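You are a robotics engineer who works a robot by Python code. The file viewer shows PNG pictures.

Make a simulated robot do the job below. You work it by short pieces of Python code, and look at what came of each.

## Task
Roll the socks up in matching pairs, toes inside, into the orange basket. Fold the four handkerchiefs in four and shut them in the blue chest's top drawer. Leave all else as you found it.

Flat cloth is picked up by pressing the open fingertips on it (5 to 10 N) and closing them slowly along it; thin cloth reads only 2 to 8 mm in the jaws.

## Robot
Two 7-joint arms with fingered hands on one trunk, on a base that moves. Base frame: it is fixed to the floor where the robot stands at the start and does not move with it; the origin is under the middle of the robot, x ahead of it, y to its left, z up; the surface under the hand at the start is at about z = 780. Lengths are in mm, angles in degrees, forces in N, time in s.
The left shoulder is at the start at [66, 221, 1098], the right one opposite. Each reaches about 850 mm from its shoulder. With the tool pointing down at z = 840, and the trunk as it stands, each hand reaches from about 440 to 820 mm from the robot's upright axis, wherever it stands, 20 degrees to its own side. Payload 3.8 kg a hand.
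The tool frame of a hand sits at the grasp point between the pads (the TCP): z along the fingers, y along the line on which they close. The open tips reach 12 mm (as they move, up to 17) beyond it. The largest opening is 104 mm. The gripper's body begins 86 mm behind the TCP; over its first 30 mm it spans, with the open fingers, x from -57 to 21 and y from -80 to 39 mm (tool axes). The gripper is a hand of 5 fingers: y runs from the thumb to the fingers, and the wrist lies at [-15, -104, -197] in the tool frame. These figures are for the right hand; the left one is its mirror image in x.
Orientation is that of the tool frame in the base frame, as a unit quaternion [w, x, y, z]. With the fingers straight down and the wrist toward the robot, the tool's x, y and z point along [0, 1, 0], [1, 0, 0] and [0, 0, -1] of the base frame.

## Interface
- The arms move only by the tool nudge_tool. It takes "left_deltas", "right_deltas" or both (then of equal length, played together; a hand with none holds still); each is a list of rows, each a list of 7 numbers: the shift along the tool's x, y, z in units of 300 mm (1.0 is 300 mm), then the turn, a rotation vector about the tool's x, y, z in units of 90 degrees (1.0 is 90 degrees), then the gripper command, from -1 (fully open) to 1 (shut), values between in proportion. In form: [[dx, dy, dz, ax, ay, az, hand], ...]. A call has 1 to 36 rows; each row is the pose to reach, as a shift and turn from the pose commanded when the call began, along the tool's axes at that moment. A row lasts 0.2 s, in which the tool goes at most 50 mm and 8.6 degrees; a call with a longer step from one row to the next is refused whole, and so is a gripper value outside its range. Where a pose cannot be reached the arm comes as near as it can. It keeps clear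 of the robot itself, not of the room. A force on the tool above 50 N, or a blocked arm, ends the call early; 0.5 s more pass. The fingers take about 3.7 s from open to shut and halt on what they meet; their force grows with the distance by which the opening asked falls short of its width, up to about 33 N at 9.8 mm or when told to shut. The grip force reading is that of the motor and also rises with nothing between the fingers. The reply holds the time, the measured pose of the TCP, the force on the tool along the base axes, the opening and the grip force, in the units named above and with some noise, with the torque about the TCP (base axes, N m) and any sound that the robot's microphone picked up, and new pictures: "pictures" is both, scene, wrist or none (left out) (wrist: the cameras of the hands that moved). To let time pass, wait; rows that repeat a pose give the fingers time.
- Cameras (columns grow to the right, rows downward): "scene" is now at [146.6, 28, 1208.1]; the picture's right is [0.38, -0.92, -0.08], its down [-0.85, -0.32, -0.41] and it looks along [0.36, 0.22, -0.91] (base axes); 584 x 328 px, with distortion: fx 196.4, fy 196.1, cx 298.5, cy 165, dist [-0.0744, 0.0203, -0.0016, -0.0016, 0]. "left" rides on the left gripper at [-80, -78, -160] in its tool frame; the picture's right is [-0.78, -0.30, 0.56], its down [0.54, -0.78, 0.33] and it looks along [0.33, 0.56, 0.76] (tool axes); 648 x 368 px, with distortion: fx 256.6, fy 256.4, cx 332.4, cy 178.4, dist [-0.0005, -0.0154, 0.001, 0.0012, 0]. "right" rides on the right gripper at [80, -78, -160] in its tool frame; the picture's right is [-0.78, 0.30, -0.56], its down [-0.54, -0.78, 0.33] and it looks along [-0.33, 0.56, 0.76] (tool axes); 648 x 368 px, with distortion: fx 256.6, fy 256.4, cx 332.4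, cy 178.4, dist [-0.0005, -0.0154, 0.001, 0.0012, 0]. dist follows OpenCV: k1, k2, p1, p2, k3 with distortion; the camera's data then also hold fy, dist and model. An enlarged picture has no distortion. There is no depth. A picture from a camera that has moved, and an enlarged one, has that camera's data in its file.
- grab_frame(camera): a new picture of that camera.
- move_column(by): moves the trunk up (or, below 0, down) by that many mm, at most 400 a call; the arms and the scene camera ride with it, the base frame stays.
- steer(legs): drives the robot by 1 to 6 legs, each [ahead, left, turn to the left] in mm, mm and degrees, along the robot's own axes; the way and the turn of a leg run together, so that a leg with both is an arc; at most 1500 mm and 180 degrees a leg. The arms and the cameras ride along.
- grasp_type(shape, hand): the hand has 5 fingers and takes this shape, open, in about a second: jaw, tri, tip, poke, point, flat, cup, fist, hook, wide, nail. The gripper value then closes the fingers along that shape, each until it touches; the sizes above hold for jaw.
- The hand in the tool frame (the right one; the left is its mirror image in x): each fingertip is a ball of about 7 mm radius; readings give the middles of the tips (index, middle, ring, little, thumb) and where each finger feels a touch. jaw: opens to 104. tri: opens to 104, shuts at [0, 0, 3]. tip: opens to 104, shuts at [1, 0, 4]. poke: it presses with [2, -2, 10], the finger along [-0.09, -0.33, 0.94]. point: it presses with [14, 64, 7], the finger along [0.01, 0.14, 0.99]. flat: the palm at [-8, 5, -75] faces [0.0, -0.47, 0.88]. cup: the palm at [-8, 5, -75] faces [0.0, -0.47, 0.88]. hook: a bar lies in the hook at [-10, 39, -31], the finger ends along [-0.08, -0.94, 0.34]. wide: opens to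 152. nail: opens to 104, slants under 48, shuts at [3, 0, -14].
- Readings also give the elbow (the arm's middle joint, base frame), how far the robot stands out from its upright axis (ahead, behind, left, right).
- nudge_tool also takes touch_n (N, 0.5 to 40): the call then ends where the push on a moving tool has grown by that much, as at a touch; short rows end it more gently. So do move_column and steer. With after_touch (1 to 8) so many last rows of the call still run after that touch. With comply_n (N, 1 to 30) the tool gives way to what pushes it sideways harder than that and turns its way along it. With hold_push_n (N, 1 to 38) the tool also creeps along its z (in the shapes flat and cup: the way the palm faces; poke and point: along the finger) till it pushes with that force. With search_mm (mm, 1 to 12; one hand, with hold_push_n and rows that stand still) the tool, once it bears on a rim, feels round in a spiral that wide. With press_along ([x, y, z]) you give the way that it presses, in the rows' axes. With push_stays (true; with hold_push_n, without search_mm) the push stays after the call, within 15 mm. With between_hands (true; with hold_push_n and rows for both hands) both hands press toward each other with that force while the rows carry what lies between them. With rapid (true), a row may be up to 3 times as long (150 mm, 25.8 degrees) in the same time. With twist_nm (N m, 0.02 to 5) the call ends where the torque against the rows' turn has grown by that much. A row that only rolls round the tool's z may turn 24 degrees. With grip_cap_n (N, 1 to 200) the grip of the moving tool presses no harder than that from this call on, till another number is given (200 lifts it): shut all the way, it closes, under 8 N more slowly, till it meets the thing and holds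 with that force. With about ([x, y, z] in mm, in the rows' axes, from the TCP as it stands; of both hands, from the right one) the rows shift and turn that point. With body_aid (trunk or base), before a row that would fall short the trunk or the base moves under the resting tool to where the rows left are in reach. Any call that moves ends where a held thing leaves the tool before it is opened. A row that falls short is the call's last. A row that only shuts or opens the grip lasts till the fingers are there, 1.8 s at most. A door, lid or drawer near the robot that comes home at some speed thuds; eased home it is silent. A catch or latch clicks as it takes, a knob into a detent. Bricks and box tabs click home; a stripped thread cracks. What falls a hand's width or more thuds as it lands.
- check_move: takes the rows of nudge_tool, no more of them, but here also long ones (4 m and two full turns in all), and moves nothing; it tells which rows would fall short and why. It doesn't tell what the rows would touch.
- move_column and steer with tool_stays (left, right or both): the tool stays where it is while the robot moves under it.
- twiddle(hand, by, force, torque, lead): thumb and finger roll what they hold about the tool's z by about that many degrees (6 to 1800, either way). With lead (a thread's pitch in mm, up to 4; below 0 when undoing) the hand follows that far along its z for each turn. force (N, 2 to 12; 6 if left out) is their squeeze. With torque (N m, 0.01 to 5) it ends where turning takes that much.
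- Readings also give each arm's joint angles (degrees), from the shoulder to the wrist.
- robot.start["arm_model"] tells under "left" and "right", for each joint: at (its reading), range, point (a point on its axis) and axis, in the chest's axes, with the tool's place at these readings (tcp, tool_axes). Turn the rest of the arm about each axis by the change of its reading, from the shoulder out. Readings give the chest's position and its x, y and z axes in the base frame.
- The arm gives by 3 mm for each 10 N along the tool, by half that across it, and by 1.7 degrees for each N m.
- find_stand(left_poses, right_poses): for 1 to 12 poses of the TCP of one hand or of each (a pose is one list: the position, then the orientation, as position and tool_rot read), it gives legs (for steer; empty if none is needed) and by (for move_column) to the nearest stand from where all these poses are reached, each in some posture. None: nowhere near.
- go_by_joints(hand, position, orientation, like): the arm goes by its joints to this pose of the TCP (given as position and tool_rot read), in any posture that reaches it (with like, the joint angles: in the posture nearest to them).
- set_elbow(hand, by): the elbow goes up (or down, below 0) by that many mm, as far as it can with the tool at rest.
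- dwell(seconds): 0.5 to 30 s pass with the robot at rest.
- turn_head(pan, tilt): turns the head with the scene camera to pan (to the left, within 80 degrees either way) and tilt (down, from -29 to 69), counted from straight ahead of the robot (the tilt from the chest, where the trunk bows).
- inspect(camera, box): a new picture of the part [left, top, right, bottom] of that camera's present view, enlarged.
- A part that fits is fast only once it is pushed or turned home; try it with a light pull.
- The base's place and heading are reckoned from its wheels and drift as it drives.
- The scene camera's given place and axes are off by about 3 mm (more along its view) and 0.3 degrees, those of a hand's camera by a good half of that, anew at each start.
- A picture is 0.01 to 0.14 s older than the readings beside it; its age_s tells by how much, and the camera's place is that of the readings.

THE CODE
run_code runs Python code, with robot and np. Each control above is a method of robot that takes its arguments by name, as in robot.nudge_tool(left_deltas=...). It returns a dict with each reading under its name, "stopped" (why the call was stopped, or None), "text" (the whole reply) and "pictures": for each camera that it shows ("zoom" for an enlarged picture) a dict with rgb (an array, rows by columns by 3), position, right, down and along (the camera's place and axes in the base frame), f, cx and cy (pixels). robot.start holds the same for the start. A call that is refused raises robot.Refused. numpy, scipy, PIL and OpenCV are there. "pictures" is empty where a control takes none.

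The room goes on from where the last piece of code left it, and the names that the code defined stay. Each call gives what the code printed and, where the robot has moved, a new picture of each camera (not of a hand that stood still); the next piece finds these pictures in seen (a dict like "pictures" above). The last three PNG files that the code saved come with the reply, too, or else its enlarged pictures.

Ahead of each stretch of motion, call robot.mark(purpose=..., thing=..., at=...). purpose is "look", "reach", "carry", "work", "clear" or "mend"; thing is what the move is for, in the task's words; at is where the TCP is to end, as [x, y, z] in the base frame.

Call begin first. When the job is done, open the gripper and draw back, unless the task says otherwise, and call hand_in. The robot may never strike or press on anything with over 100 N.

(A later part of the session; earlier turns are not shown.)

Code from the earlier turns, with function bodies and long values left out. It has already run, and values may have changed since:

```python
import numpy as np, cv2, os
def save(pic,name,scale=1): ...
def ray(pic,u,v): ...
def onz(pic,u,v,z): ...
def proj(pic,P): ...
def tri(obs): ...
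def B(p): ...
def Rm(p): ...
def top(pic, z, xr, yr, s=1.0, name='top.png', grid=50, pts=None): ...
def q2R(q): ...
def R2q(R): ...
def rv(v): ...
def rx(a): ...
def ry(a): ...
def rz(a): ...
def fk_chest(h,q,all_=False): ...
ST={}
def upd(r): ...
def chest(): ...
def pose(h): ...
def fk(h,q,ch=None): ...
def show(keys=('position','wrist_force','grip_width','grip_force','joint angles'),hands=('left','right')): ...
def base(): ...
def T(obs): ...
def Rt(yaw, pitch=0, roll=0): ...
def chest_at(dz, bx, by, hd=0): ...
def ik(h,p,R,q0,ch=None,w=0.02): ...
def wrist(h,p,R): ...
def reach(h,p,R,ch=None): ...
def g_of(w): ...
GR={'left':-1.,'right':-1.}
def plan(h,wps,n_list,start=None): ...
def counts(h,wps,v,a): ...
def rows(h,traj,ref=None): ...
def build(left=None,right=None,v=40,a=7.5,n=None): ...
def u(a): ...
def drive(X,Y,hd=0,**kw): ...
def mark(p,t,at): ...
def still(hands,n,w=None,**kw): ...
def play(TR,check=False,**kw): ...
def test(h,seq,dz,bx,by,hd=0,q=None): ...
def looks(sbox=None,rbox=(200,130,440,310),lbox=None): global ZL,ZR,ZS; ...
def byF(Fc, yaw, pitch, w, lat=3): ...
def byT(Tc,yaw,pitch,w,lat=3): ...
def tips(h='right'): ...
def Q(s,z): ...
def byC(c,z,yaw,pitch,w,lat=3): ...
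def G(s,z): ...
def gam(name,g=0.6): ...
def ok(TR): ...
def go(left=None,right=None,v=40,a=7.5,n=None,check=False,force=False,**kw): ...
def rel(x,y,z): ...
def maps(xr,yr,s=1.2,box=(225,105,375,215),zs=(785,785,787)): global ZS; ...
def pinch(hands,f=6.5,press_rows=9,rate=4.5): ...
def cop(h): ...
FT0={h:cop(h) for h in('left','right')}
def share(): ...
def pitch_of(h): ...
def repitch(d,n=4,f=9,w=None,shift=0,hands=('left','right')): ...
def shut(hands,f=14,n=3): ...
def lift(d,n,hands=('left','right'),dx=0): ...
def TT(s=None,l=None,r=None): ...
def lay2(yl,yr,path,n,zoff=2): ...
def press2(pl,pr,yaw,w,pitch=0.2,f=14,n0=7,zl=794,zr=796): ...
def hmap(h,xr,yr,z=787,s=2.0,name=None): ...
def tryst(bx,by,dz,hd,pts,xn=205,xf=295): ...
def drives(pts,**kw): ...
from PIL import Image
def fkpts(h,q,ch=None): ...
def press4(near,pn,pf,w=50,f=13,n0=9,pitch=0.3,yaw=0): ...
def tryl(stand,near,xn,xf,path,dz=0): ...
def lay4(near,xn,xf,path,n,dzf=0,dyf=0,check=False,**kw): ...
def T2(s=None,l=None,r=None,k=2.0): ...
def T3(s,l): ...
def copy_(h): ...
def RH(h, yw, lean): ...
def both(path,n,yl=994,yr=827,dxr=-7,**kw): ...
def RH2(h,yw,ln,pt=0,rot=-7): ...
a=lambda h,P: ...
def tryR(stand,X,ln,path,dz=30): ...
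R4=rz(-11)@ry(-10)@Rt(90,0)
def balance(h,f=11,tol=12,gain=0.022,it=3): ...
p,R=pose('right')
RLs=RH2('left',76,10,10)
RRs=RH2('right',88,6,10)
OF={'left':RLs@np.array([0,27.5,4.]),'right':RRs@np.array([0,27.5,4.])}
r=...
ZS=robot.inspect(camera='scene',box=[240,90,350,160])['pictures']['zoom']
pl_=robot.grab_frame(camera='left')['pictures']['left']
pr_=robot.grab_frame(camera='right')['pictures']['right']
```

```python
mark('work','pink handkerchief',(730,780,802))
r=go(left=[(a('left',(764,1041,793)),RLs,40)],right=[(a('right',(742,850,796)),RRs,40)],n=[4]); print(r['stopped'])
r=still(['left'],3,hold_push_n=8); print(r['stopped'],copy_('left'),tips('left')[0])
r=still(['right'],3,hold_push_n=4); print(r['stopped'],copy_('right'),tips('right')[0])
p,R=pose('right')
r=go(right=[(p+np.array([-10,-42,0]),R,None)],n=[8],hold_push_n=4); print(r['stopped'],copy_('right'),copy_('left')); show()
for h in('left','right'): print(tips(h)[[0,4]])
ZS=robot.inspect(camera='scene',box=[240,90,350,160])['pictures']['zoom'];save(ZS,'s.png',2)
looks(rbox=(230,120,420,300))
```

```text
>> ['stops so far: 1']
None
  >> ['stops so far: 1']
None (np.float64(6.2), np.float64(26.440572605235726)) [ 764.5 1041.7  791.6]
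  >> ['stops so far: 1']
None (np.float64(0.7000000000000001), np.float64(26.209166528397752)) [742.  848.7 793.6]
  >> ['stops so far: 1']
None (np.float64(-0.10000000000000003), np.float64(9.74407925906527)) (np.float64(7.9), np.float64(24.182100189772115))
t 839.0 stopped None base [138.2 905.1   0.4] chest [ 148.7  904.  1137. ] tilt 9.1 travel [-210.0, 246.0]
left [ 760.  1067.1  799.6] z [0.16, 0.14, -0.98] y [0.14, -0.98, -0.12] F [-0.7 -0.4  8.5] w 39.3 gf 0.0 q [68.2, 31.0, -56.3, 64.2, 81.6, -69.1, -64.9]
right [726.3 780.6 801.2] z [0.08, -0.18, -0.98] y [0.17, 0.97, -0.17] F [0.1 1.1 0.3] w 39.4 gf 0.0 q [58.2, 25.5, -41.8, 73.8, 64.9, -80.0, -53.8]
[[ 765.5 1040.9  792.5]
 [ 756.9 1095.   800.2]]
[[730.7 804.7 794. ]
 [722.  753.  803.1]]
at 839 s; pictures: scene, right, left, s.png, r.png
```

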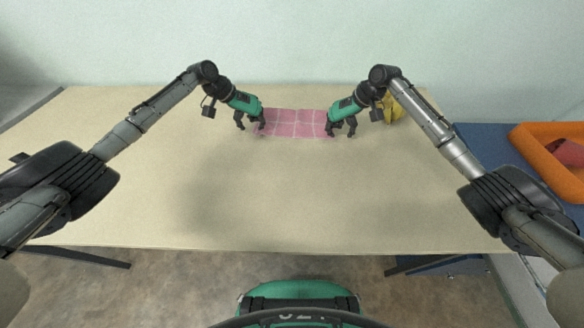

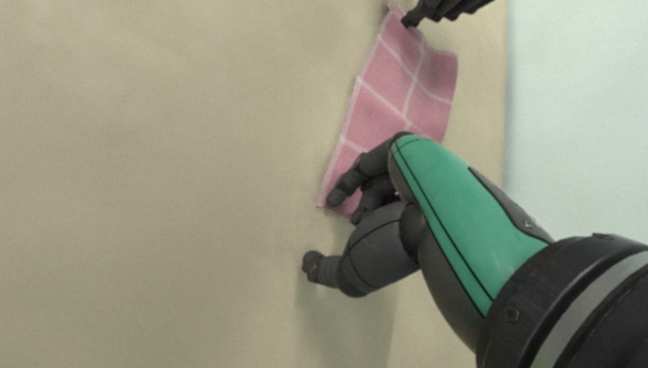

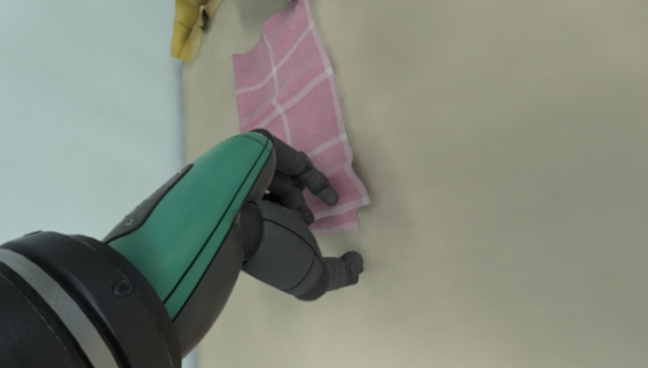

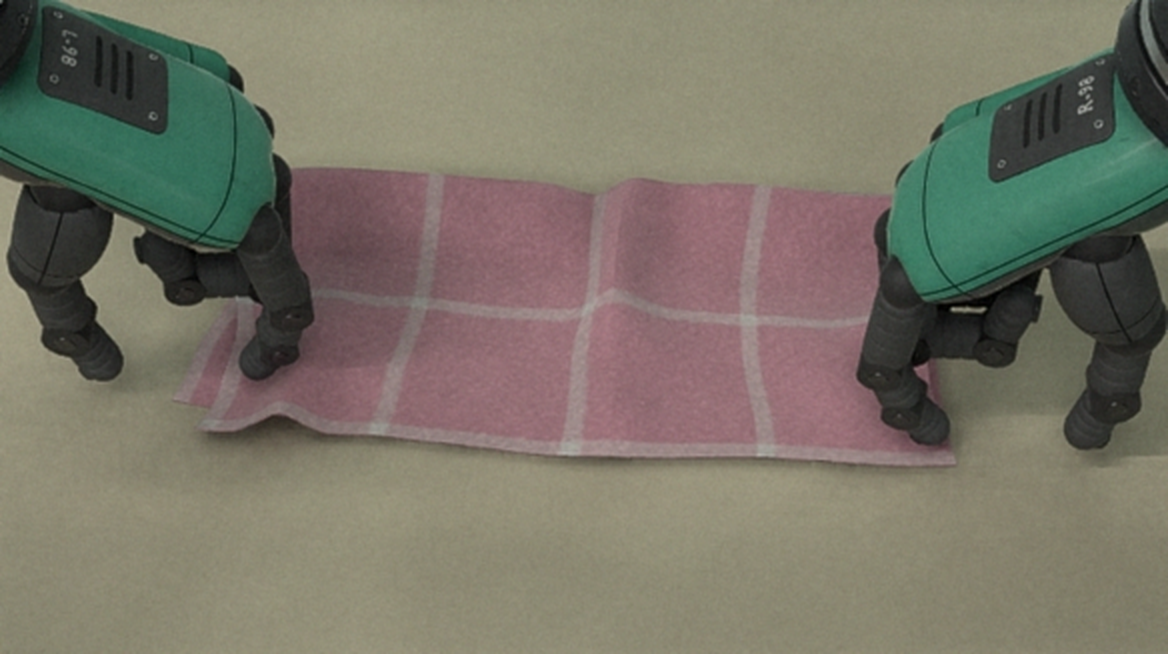

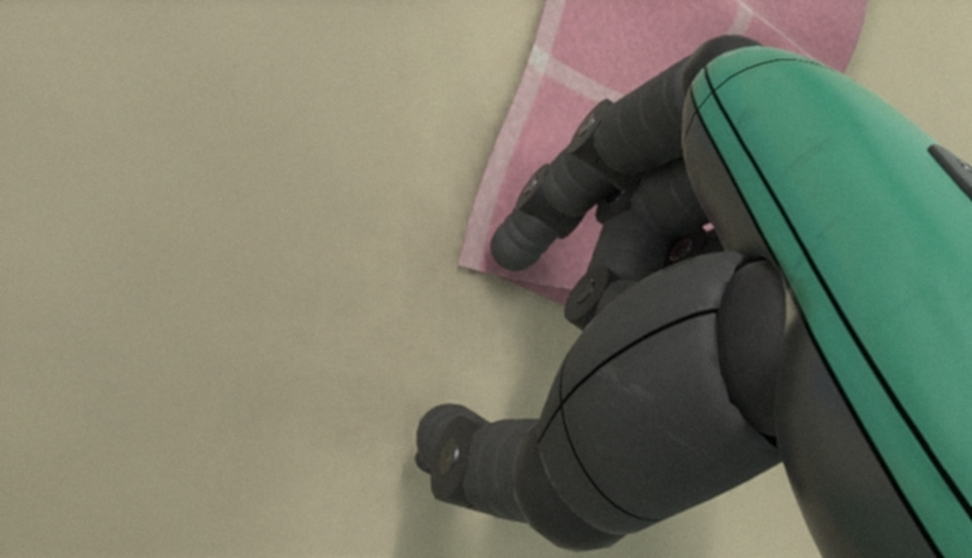

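```python
mark('carry','pink handkerchief',(620,1067,800))
pL,RLc=pose('left');pR,RRc=pose('right')
r=go(left=[(pL+[-141,0,0],RLc,None)],right=[(pR+[-128,1,0],RRc,None)],n=[12],hold_push_n=4); print(r['stopped'],copy_('right'),copy_('left')); show()
ZS=robot.inspect(camera='scene',box=[230,110,360,190])['pictures']['zoom'];save(ZS,'s.png',2)
```

```text
>> ['right_touch: [[3.7, 30.2, 12.4], -, -, -, -]', 'stops so far: 1']
None (np.float64(6.0), np.float64(36.522797939379515)) (np.float64(7.6), np.float64(28.65469229796519))
t 842.0 stopped None base [138.2 905.1   0.5] chest [ 148.8  904.  1137. ] tilt 9.1 travel [-210.0, 246.0]
left [ 620.6 1067.3  799.6] z [0.16, 0.14, -0.98] y [0.15, -0.98, -0.12] F [ 1.8 -0.6  8.2] w 41.4 gf 0.0 q [52.6, 53.8, -54.2, 106.3, 77.4, -63.8, -45.3]
right [600.1 781.1 800.8] z [0.08, -0.18, -0.98] y [0.18, 0.97, -0.16] F [2.5 1.1 6.4] w 38.9 gf 0.0 q [40.3, 40.9, -38.6, 109.3, 63.8, -79.3, -37.9]
at 842 s; pictures: scene, right, left, s.png
```

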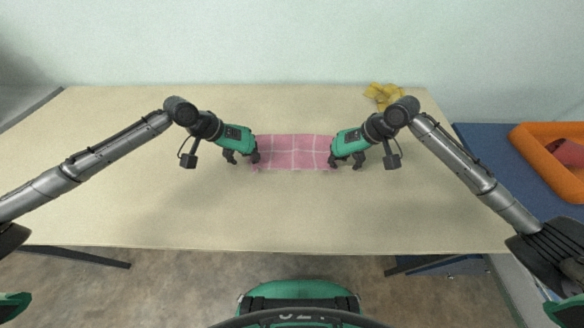

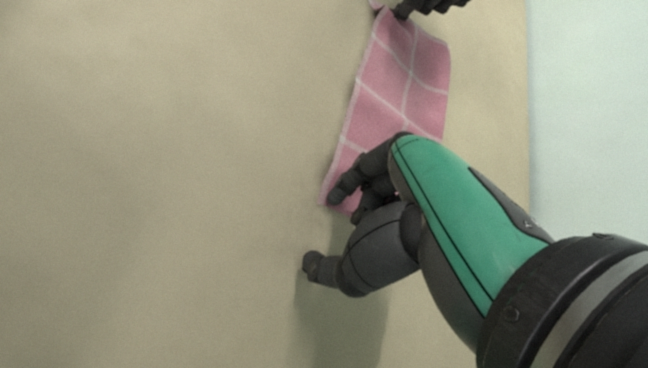

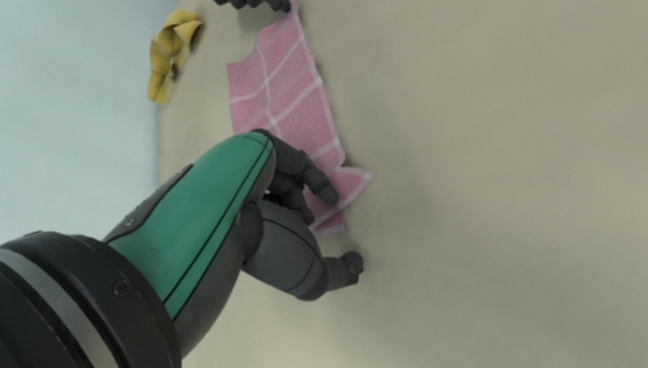

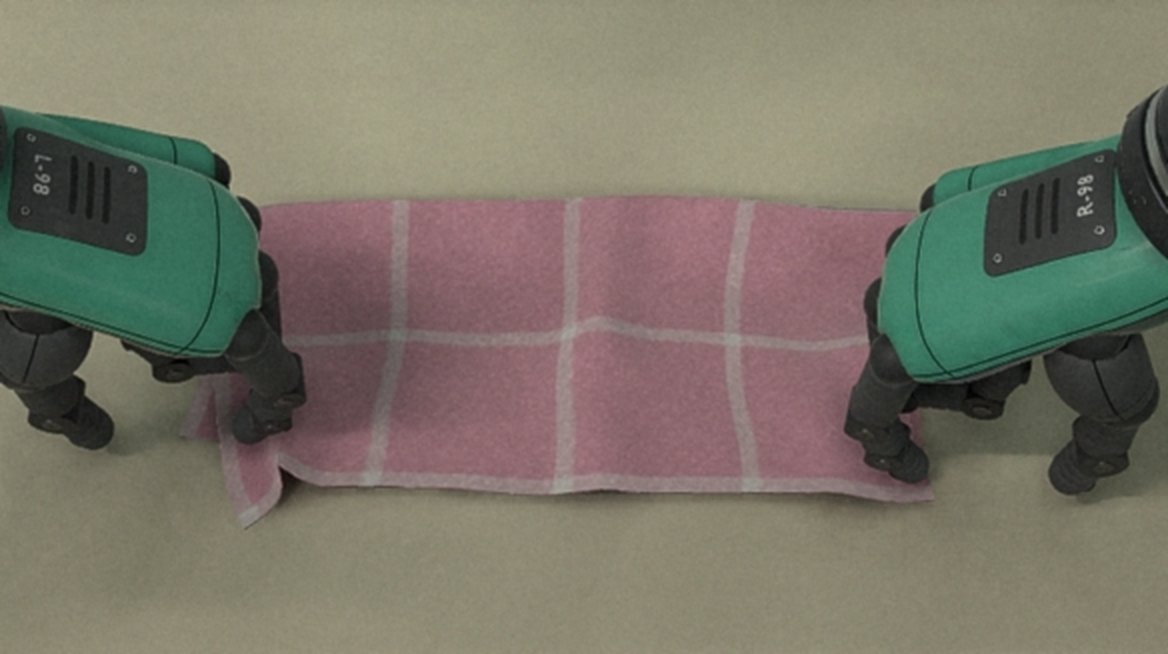

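```python
ZL=robot.inspect(camera='left',box=[300,140,420,250])['pictures']['zoom'];save(ZL,'l.png',2)
pl_=robot.grab_frame(camera='left')['pictures']['left']
Image.fromarray(np.hstack([top(pl_,783,(560,680),(980,1100),5,None,10,pts=tips('left')[[0,4]]),top(ZS,783,(560,680),(980,1100),5,None,10)])).save('a.png')
```

```text
at 842 s; pictures: l.png, a.png
```

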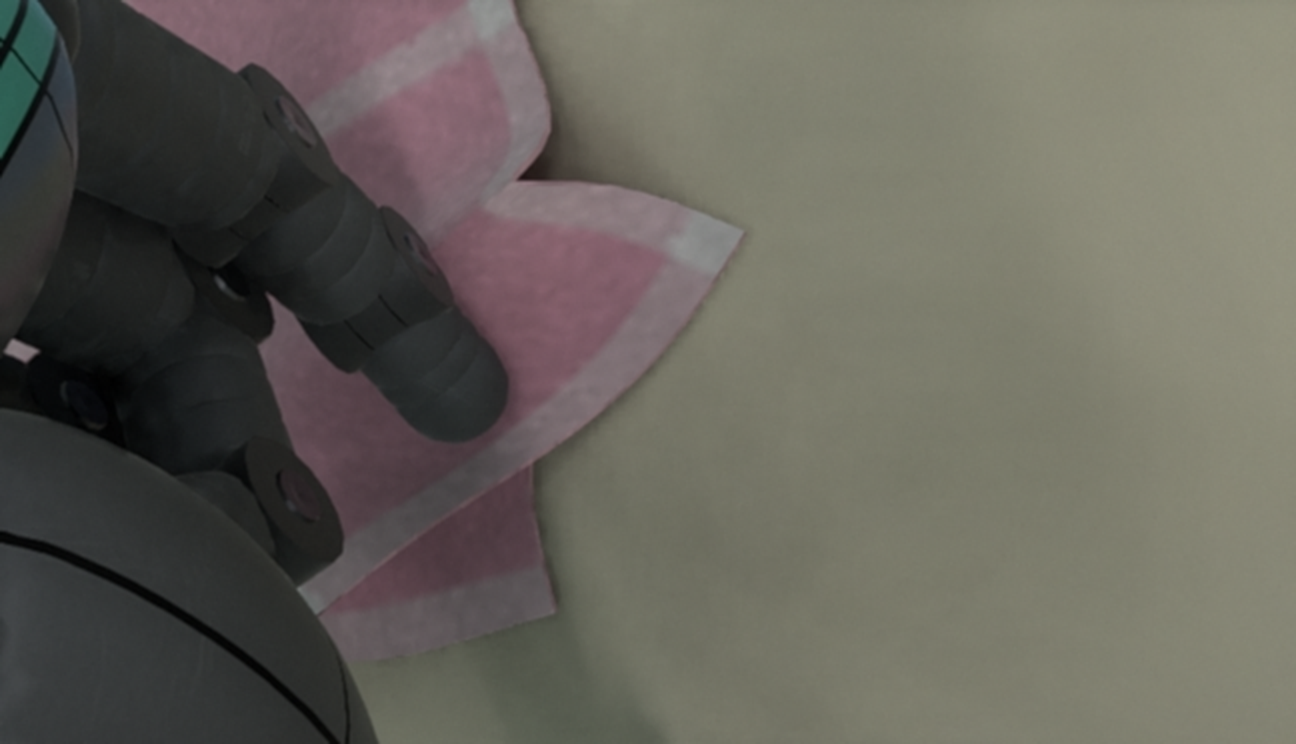

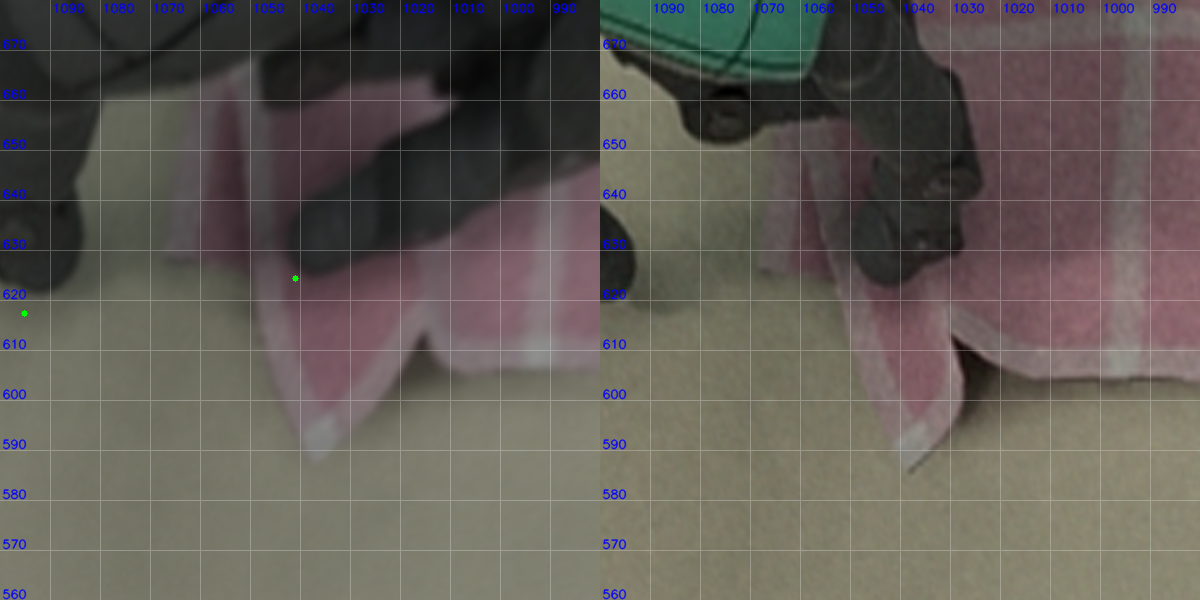

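```python
mark('work','pink handkerchief corner',(609,1091,800))
pL,RLc=pose('left'); OF['left']=tips('left')[0]-pL
r=go(left=[(pL+[0,2,16],RLc,None),(a('left',(600,1040,806)),RLc,None),(a('left',(600,1040,792)),RLc,None)],n=[2,2,2]); print(r['stopped'],copy_('left'))
p,R=pose('left')
r=go(left=[(p,R,None),(p+np.array([14,26,0]),R,None)],n=[1,5],hold_push_n=3); print(r['stopped'],copy_('left'),tips('left')[0])
pL,RLc=pose('left');pR,RRc=pose('right')
mark('reach','pink handkerchief middle',(722,930,797))
r=go(left=[(pL+[0,0,35],RLc,None),((690,1010,865),Rt(-82,0),50)],right=[(pR+[0,0,35],RRc,None),((600,790,870),RH2('right',88,15,0,0),40)],n=[3,5]); print(r['stopped']); show()
ZS=robot.inspect(camera='scene',box=[230,110,360,190])['pictures']['zoom'];save(ZS,'s.png',2)
top(ZS,784,(570,780),(760,1100),3,'a.png',20)
```

```text
>> ['left_touch: [[-3.1, 26.9, 11.9], -, -, -, -]', 'right_touch: [[2.9, 28.8, 11.4], -, -, -, -]', 'stops so far: 1']
None (np.float64(7.300000000000001), np.float64(22.493115212089624))
  >> ['right_touch: [[3.6, 29.8, 11.6], -, -, -, -]', 'stops so far: 1']
None (np.float64(0.0), np.float64(-22.17888322780919)) [ 612.  1067.2  793.3]
  >> ['stops so far: 1']
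None
t 847.7 stopped None base [138.2 905.1   0.5] chest [ 149.6  904.4 1136.8] tilt 9.1 travel [-210.0, 246.0]
left [ 690.7 1009.6  864.9] z [0.0, 0.0, -1.0] y [0.14, -0.99, -0.0] F [-0.1 -0.5  0.6] w 48.8 gf 0.0 q [66.1, 34.7, -51.5, 81.7, 87.4, -77.1, -48.2]
right [600.1 789.4 867. ] z [0.25, -0.01, -0.97] y [0.04, 1.0, -0.0] F [0.4 0.7 0.1] w 38.7 gf 0.1 q [38.5, 45.1, -30.7, 116.9, 73.4, -75.8, -47.5]
at 848 s; pictures: scene, right, left, s.png, a.png
```

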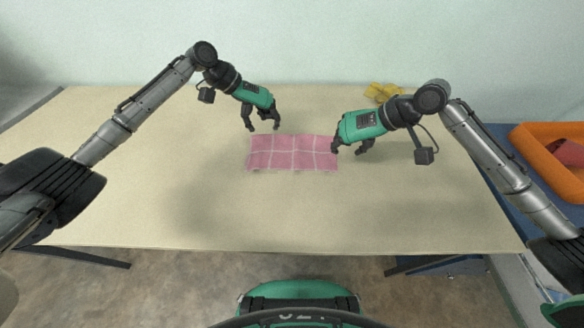

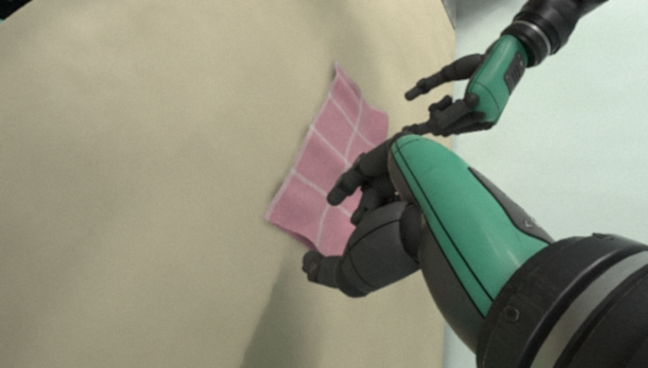

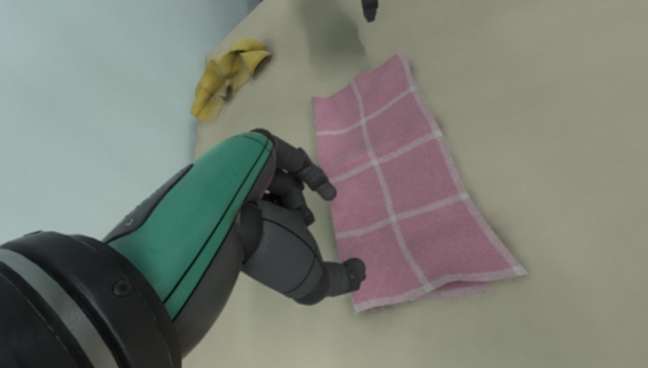

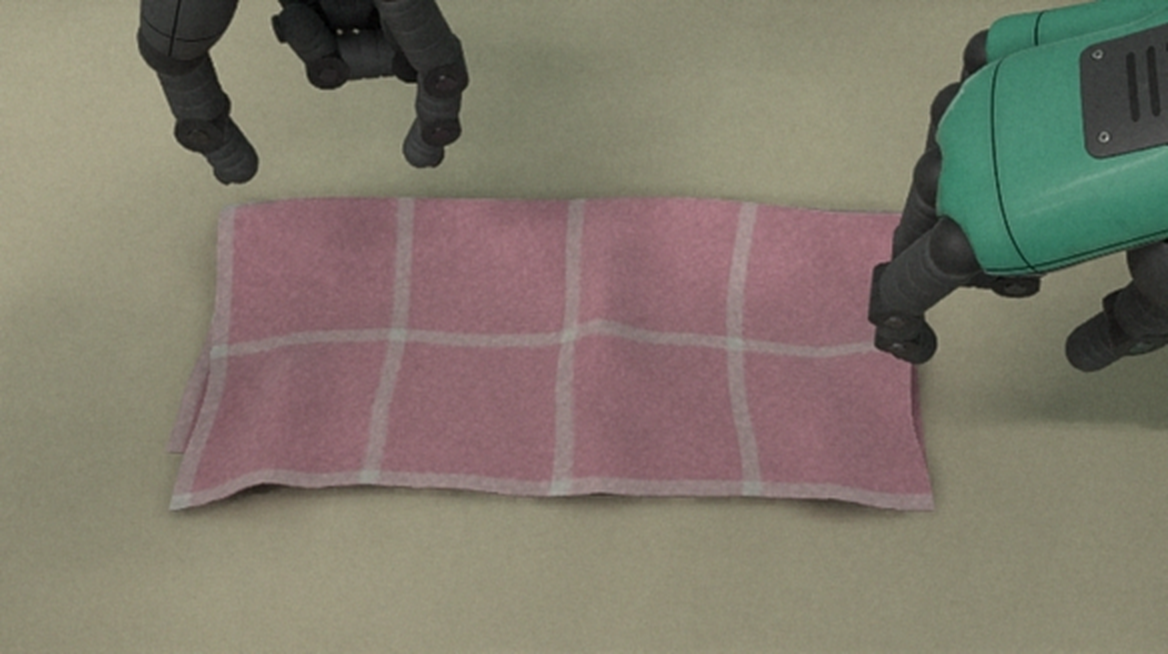

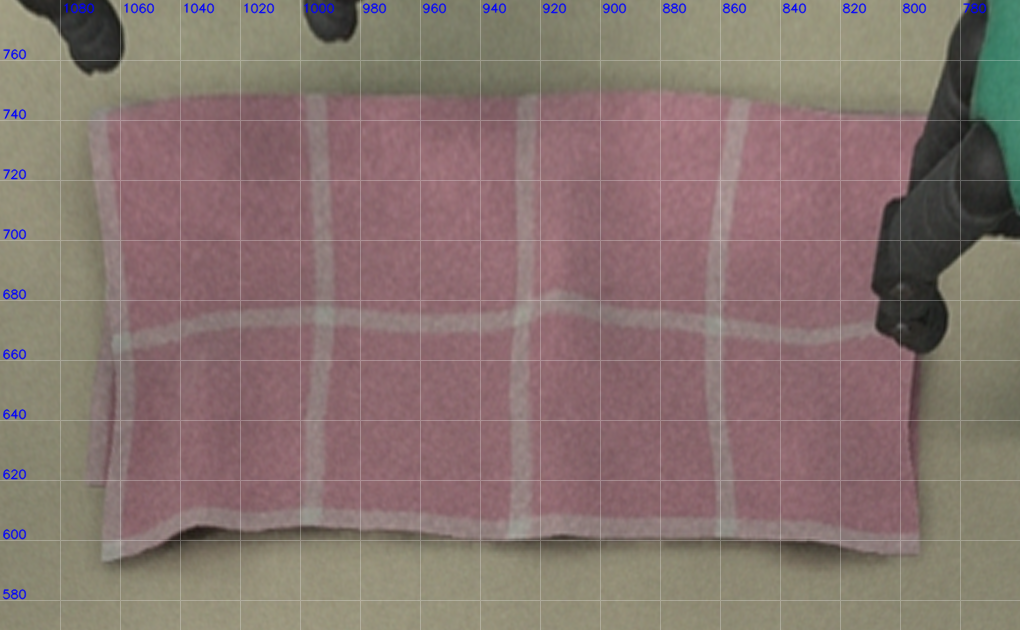

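```python
RL=Rt(-90,0)
r=go(left=[((722,945,838),RL,56),((729,928,814),RL,56)],n=[4,3]); print(r['stopped']); show(hands=['left'])
FT0['left']=cop('left'); print(tips('left')[[0,4]])
pl_=robot.grab_frame(camera='left')['pictures']['left']
top(pl_,786,(640,780),(850,1010),4.5,'a.png',10,pts=tips('left')[[0,4]])
```

```text
>> ['stops so far: 1']
None
t 849.5 stopped None base [138.2 905.1   0.4] chest [ 149.7  903.9 1136.8] tilt 9.2 travel [-210.0, 246.0]
left [728.8 928.5 814.2] z [-0.0, -0.01, -1.0] y [0.01, -1.0, 0.01] F [-0.4 -0.6  0.2] w 54.1 gf 0.1 q [70.4, 15.0, -55.2, 55.8, 85.1, -75.3, -62.5]
[[729.4 893.3 810.7]
 [728.6 964.1 811.3]]
at 849 s; pictures: scene, left, a.png
```

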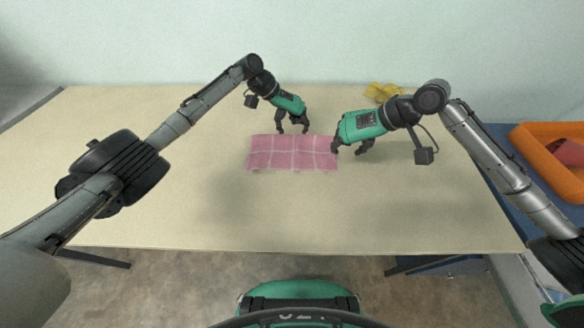

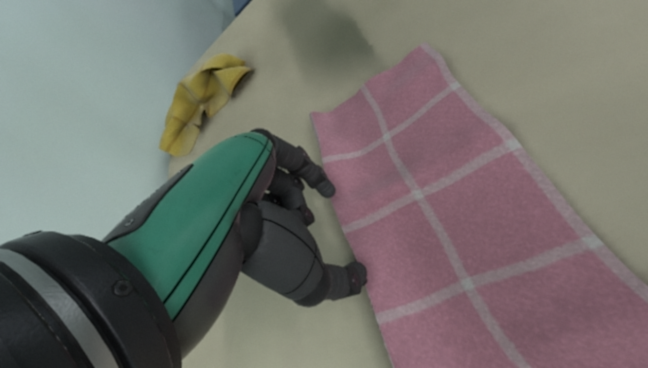

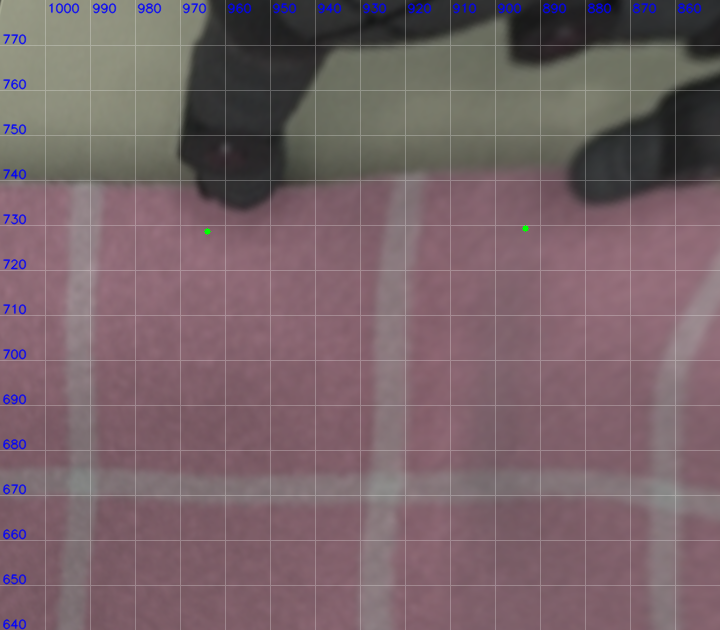

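```python
r=go(left=[((723,927,803),RL,56),((723,927,796),RL,56)],n=[2,1]); print(r['stopped'])
r=still(['left'],4,hold_push_n=9); print(r['stopped'],copy_('left'),ST['left_grip_width'],tips('left')[[0,4]])
balance('left',f=9,tol=16,gain=0.013,it=2); print(tips('left')[[0,4]])
```

```text
>> ['stops so far: 1']
None
  >> ['stops so far: 1']
None (np.float64(9.100000000000001), np.float64(30.522895265486373)) 54.8 [[723.6 892.5 791.6]
 [723.8 962.1 791.9]]
  >> ['stops so far: 1']
  bal [ 8.7 23.2] 56.2 None
  >> ['stops so far: 1']
  bal [  8.8 -12.6] 59.1 None
[[723.7 889.2 792.5]
 [723.9 961.2 792.3]]
at 854 s; pictures: scene, left
```

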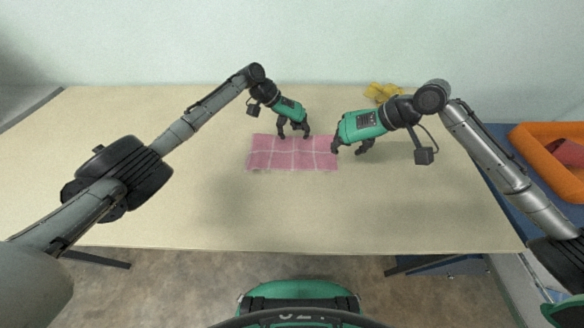

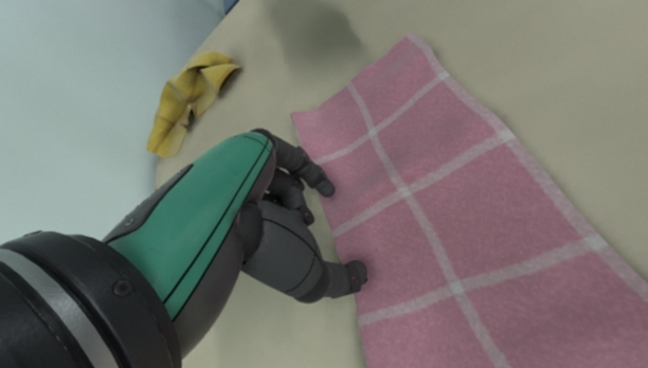

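```python
mark('work','pink handkerchief',(723,927,830))
shut(['left'],f=10); print(tips('left')[[0,4]])
ZS=robot.inspect(camera='scene',box=[230,110,360,190])['pictures']['zoom'];save(ZS,'s.png',2)
looks(rbox=(220,30,440,280),lbox=(280,60,600,330))
```

```text
>> ['stops so far: 1']
  shut [('left', 14.0, 17.4, 11.7, np.float64(793.7))] 855.8
  >> ['stops so far: 1']
  shut [('left', 13.8, 18.5, 9.9, np.float64(793.8))] 856.5
[[718.7 919.1 791.9]
 [722.9 932.9 792.6]]
at 857 s; pictures: scene, left, s.png, r.png, l.png
```

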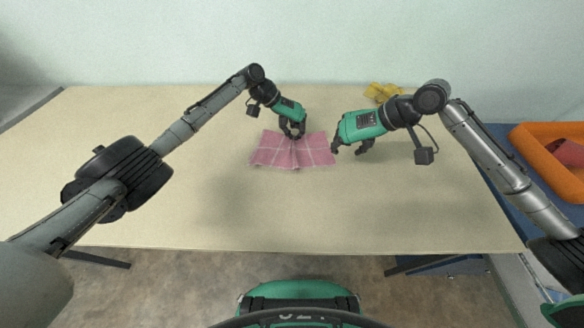

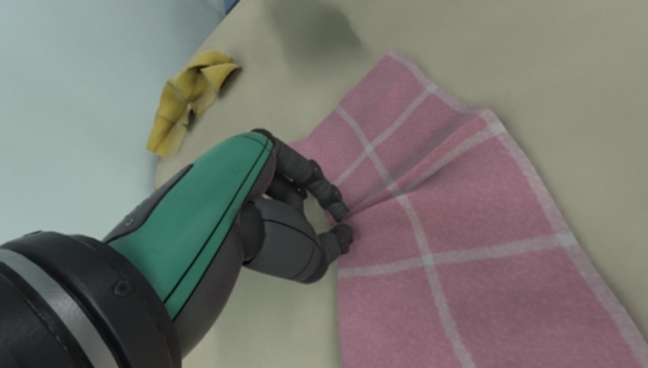

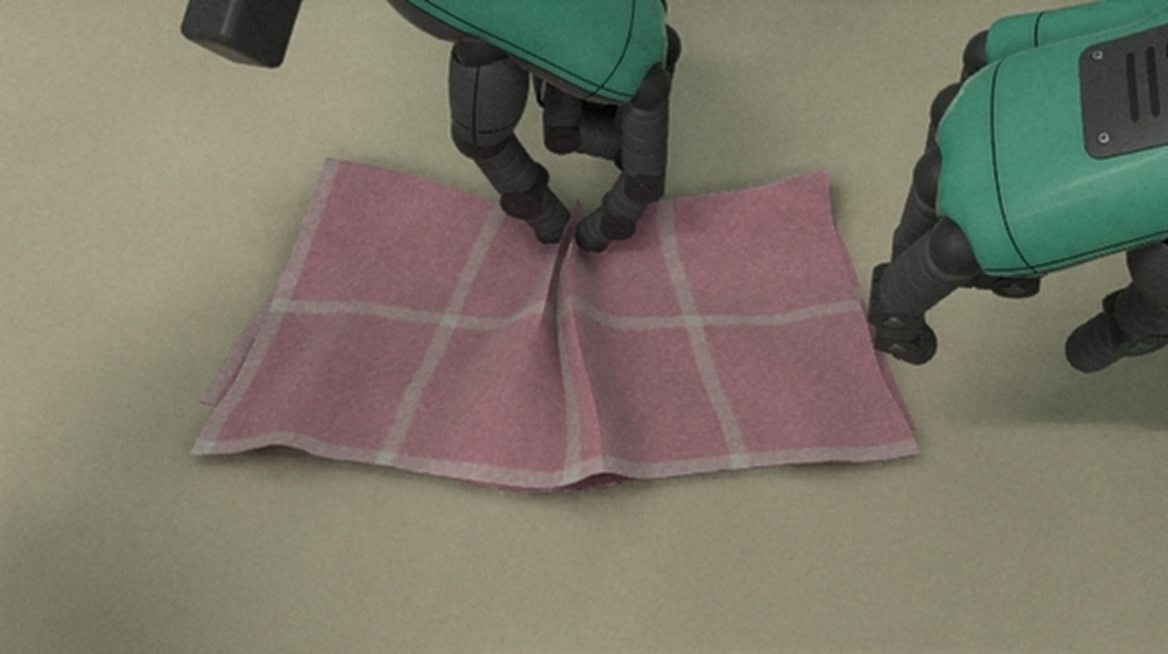

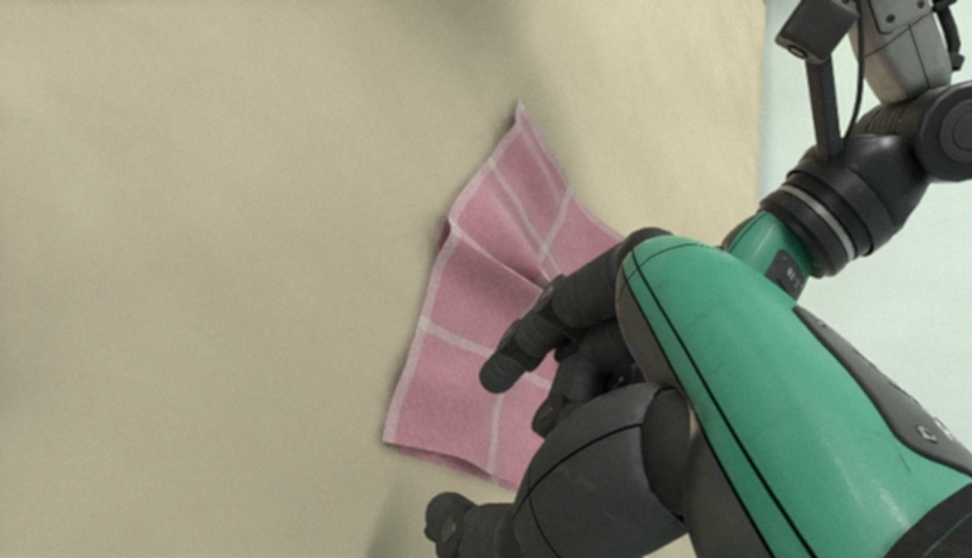

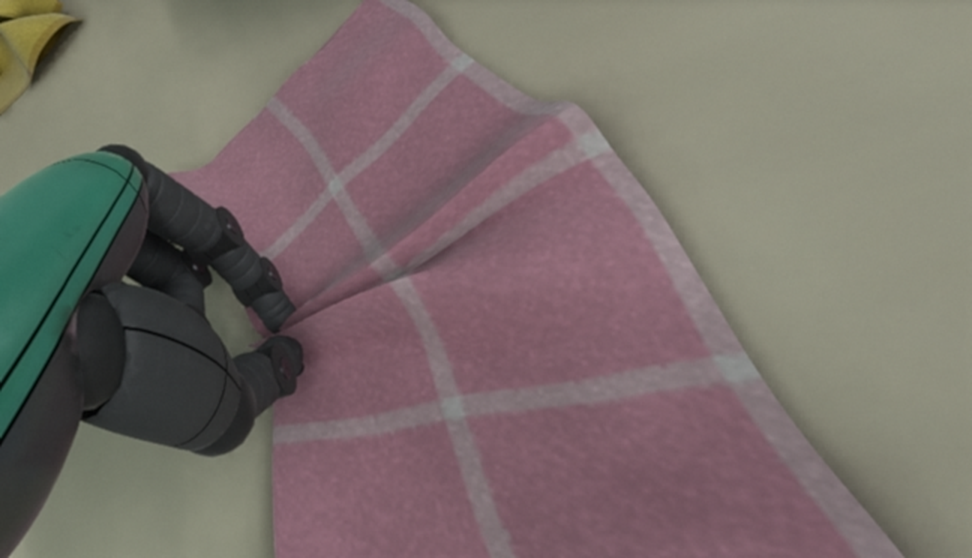

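```python
mark('reach','pink handkerchief middle',(664,930,799))
R4=ry(-28)@Rt(90,0)
r=go(right=[((635,880,852),ry(-24)@Rt(90,0),46),((660,929,826),R4,46)],n=[5,4]); print(r['stopped']); show()
FT0['right']=cop('right'); print(tips('right'))
ZS=robot.inspect(camera='scene',box=[230,110,360,190])['pictures']['zoom'];save(ZS,'s.png',2)
pr_=robot.grab_frame(camera='right')['pictures']['right']
top(pr_,786,(580,740),(780,1080),3.5,'a.png',20,pts=tips('right')[[0,4]])
looks(rbox=(200,120,440,330))
```

```text
>> ['stops so far: 1']
None
t 858.8 stopped None base [138.2 905.1   0.4] chest [ 148.6  904.2 1136.9] tilt 9.1 travel [-210.0, 246.0]
left [723.5 926.5 794.1] z [0.0, -0.01, -1.0] y [-0.0, -1.0, 0.01] F [-0.3 -0.2 10.3] w 12.5 gf 18.3 q [68.4, 14.6, -55.2, 55.2, 84.6, -73.8, -64.5]
right [660.  929.6 826.4] z [0.47, 0.0, -0.89] y [-0.0, 1.0, 0.0] F [0.1 1.1 0.4] w 43.9 gf 0.0 q [45.7, 23.8, -47.1, 102.7, 49.0, -64.2, -47.7]
[[661.8 960.3 822.4]
 [644.9 925.3 872.6]
 [657.3 922.7 887. ]
 [663.3 921.4 897.8]
 [660.6 898.3 823.8]]
at 860 s; pictures: scene, right, s.png, a.png, r.png
```

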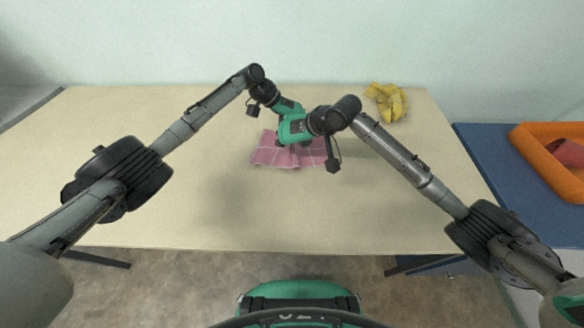

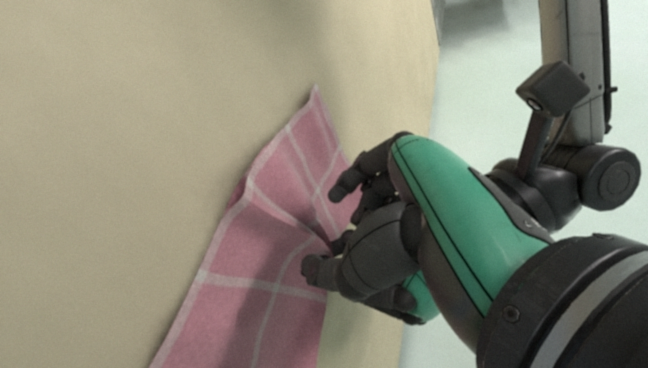

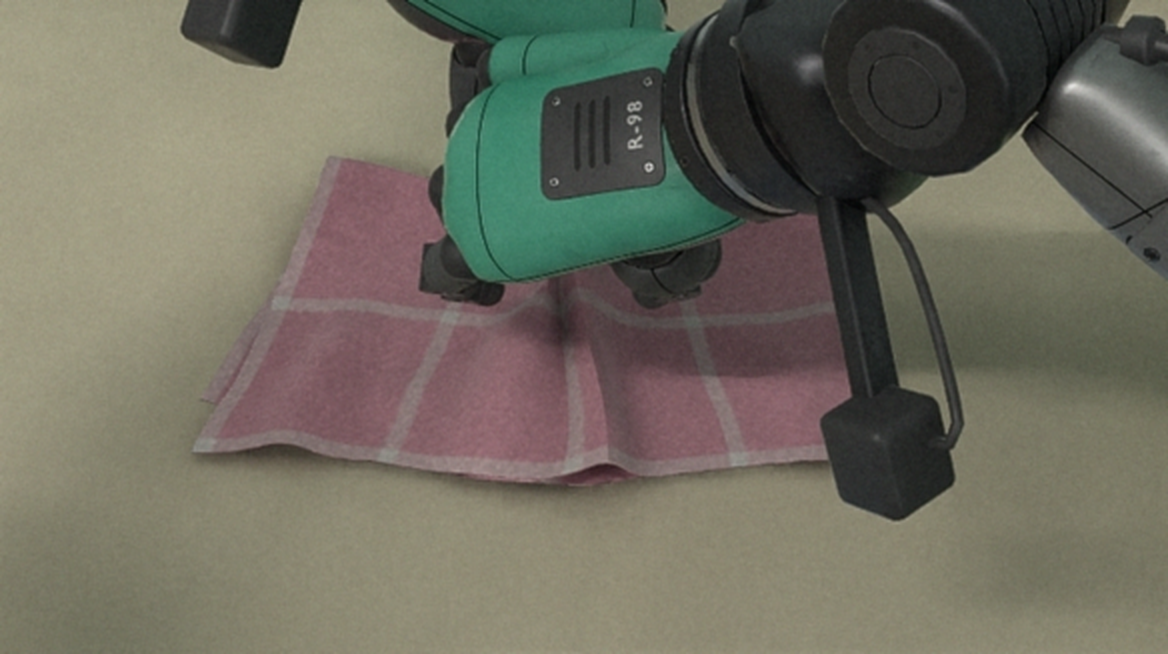

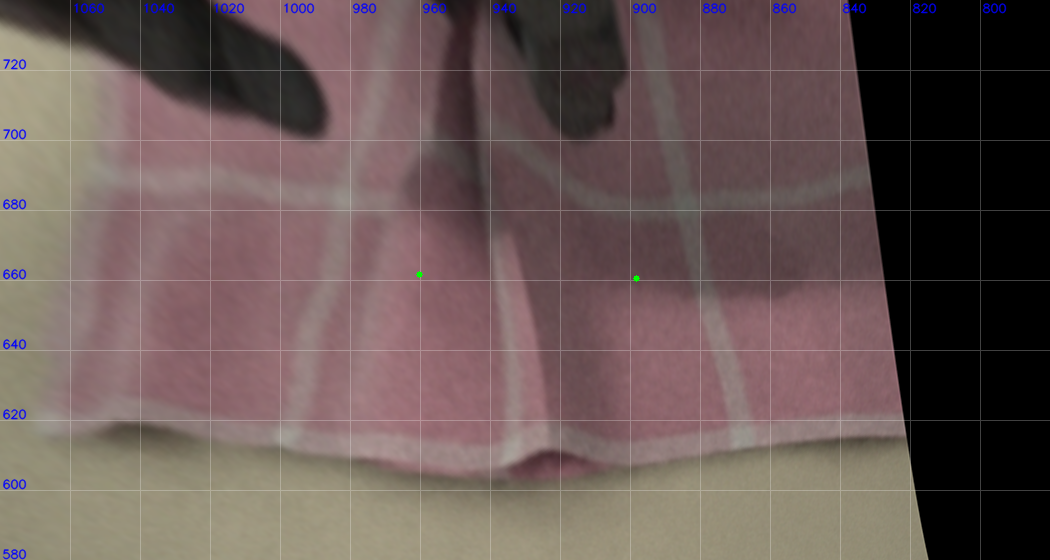

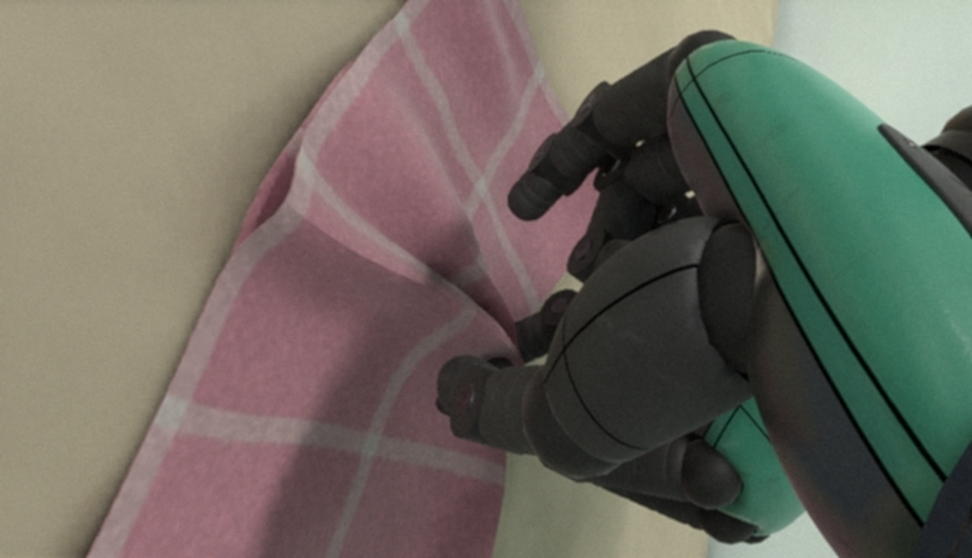

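```python
r=go(right=[((665,937,808),R4,46),((665,937,798.5),R4,46)],n=[3,2]); print(r['stopped'],copy_('right'))
r=still(['right'],3,hold_push_n=9); print(r['stopped'],copy_('right'),ST['right_grip_width'],tips('right')[[0,4]])
balance('right',f=9,tol=14,gain=0.012,it=2); print(tips('right')[[0,4]]); show()
```

```text
>> ['stops so far: 1']
None (np.float64(0.09999999999999998), np.float64(66.90509218946733))
  >> ['right_touch: [[3.5, 32.1, 12.1], -, -, -, [3.3, -35.1, 12.1]]', 'stops so far: 1']
None (np.float64(8.1), np.float64(3.5876491379730124)) 44.5 [[668.4 966.2 793.6]
 [668.7 906.5 795.6]]
[[668.4 966.2 793.6]
 [668.7 906.5 795.6]]
t 863.2 stopped None base [138.1 905.1   0.4] chest [ 147.4  903.5 1137.2] tilt 9.0 travel [-210.0, 246.0]
left [722.9 926.5 794.1] z [0.0, -0.01, -1.0] y [-0.0, -1.0, 0.01] F [ 0.6 -0.3 10. ] w 12.5 gf 18.3 q [68.3, 14.6, -55.2, 55.1, 84.6, -73.7, -64.6]
right [666.6 937.3 796.9] z [0.47, 0.01, -0.88] y [-0.0, 1.0, 0.01] F [-2.7 -0.1  8.5] w 44.5 gf 0.0 q [44.3, 22.2, -48.7, 98.2, 47.3, -59.6, -49.9]
at 863 s; pictures: scene, right
```

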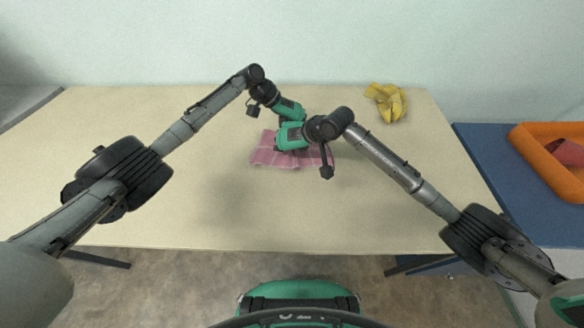

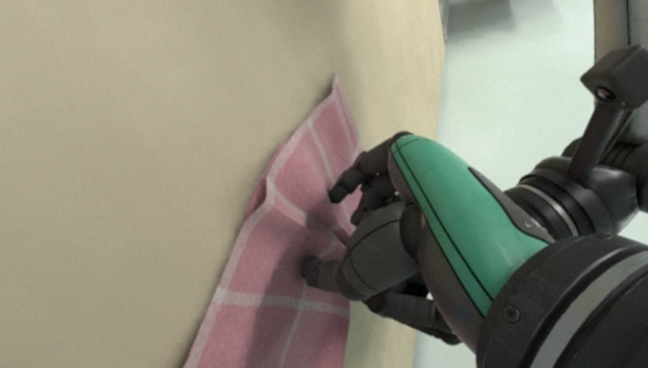

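```python
mark('work','pink handkerchief',(666,937,850))
p,R=pose('right'); pa=[float(x) for x in R.T@np.array([0,0,-1.])]
r=play({'right':[(p,R,1.0)]*3},hold_push_n=10,press_along=pa); print(r['stopped']); show(); print(tips('right')[[0,4]])
ZS=robot.inspect(camera='scene',box=[230,110,360,190])['pictures']['zoom'];save(ZS,'s.png',2)
looks(rbox=(200,120,440,330))
```

```text
>> ['right_touch: [[4.0, 10.1, 12.0], -, -, -, [1.9, -12.2, 13.3]]', 'stops so far: 1']
None
t 866.7 stopped None base [138.1 905.1   0.4] chest [ 147.6  903.8 1137.1] tilt 9.0 travel [-210.0, 246.0]
left [723.  926.7 794.1] z [0.0, -0.01, -1.0] y [-0.0, -1.0, 0.01] F [ 0.4 -0.4  9.6] w 12.5 gf 18.4 q [68.3, 14.6, -55.2, 55.1, 84.6, -73.7, -64.6]
right [668.2 938.9 797.4] z [0.48, 0.01, -0.88] y [-0.0, 1.0, 0.01] F [-1.2  2.1 10.9] w 0.0 gf 17.9 q [44.3, 22.1, -48.7, 98.0, 47.5, -59.1, -50.2]
[[669.4 944.6 793.2]
 [671.2 931.3 794.1]]
at 867 s; pictures: scene, right, s.png, r.png
```

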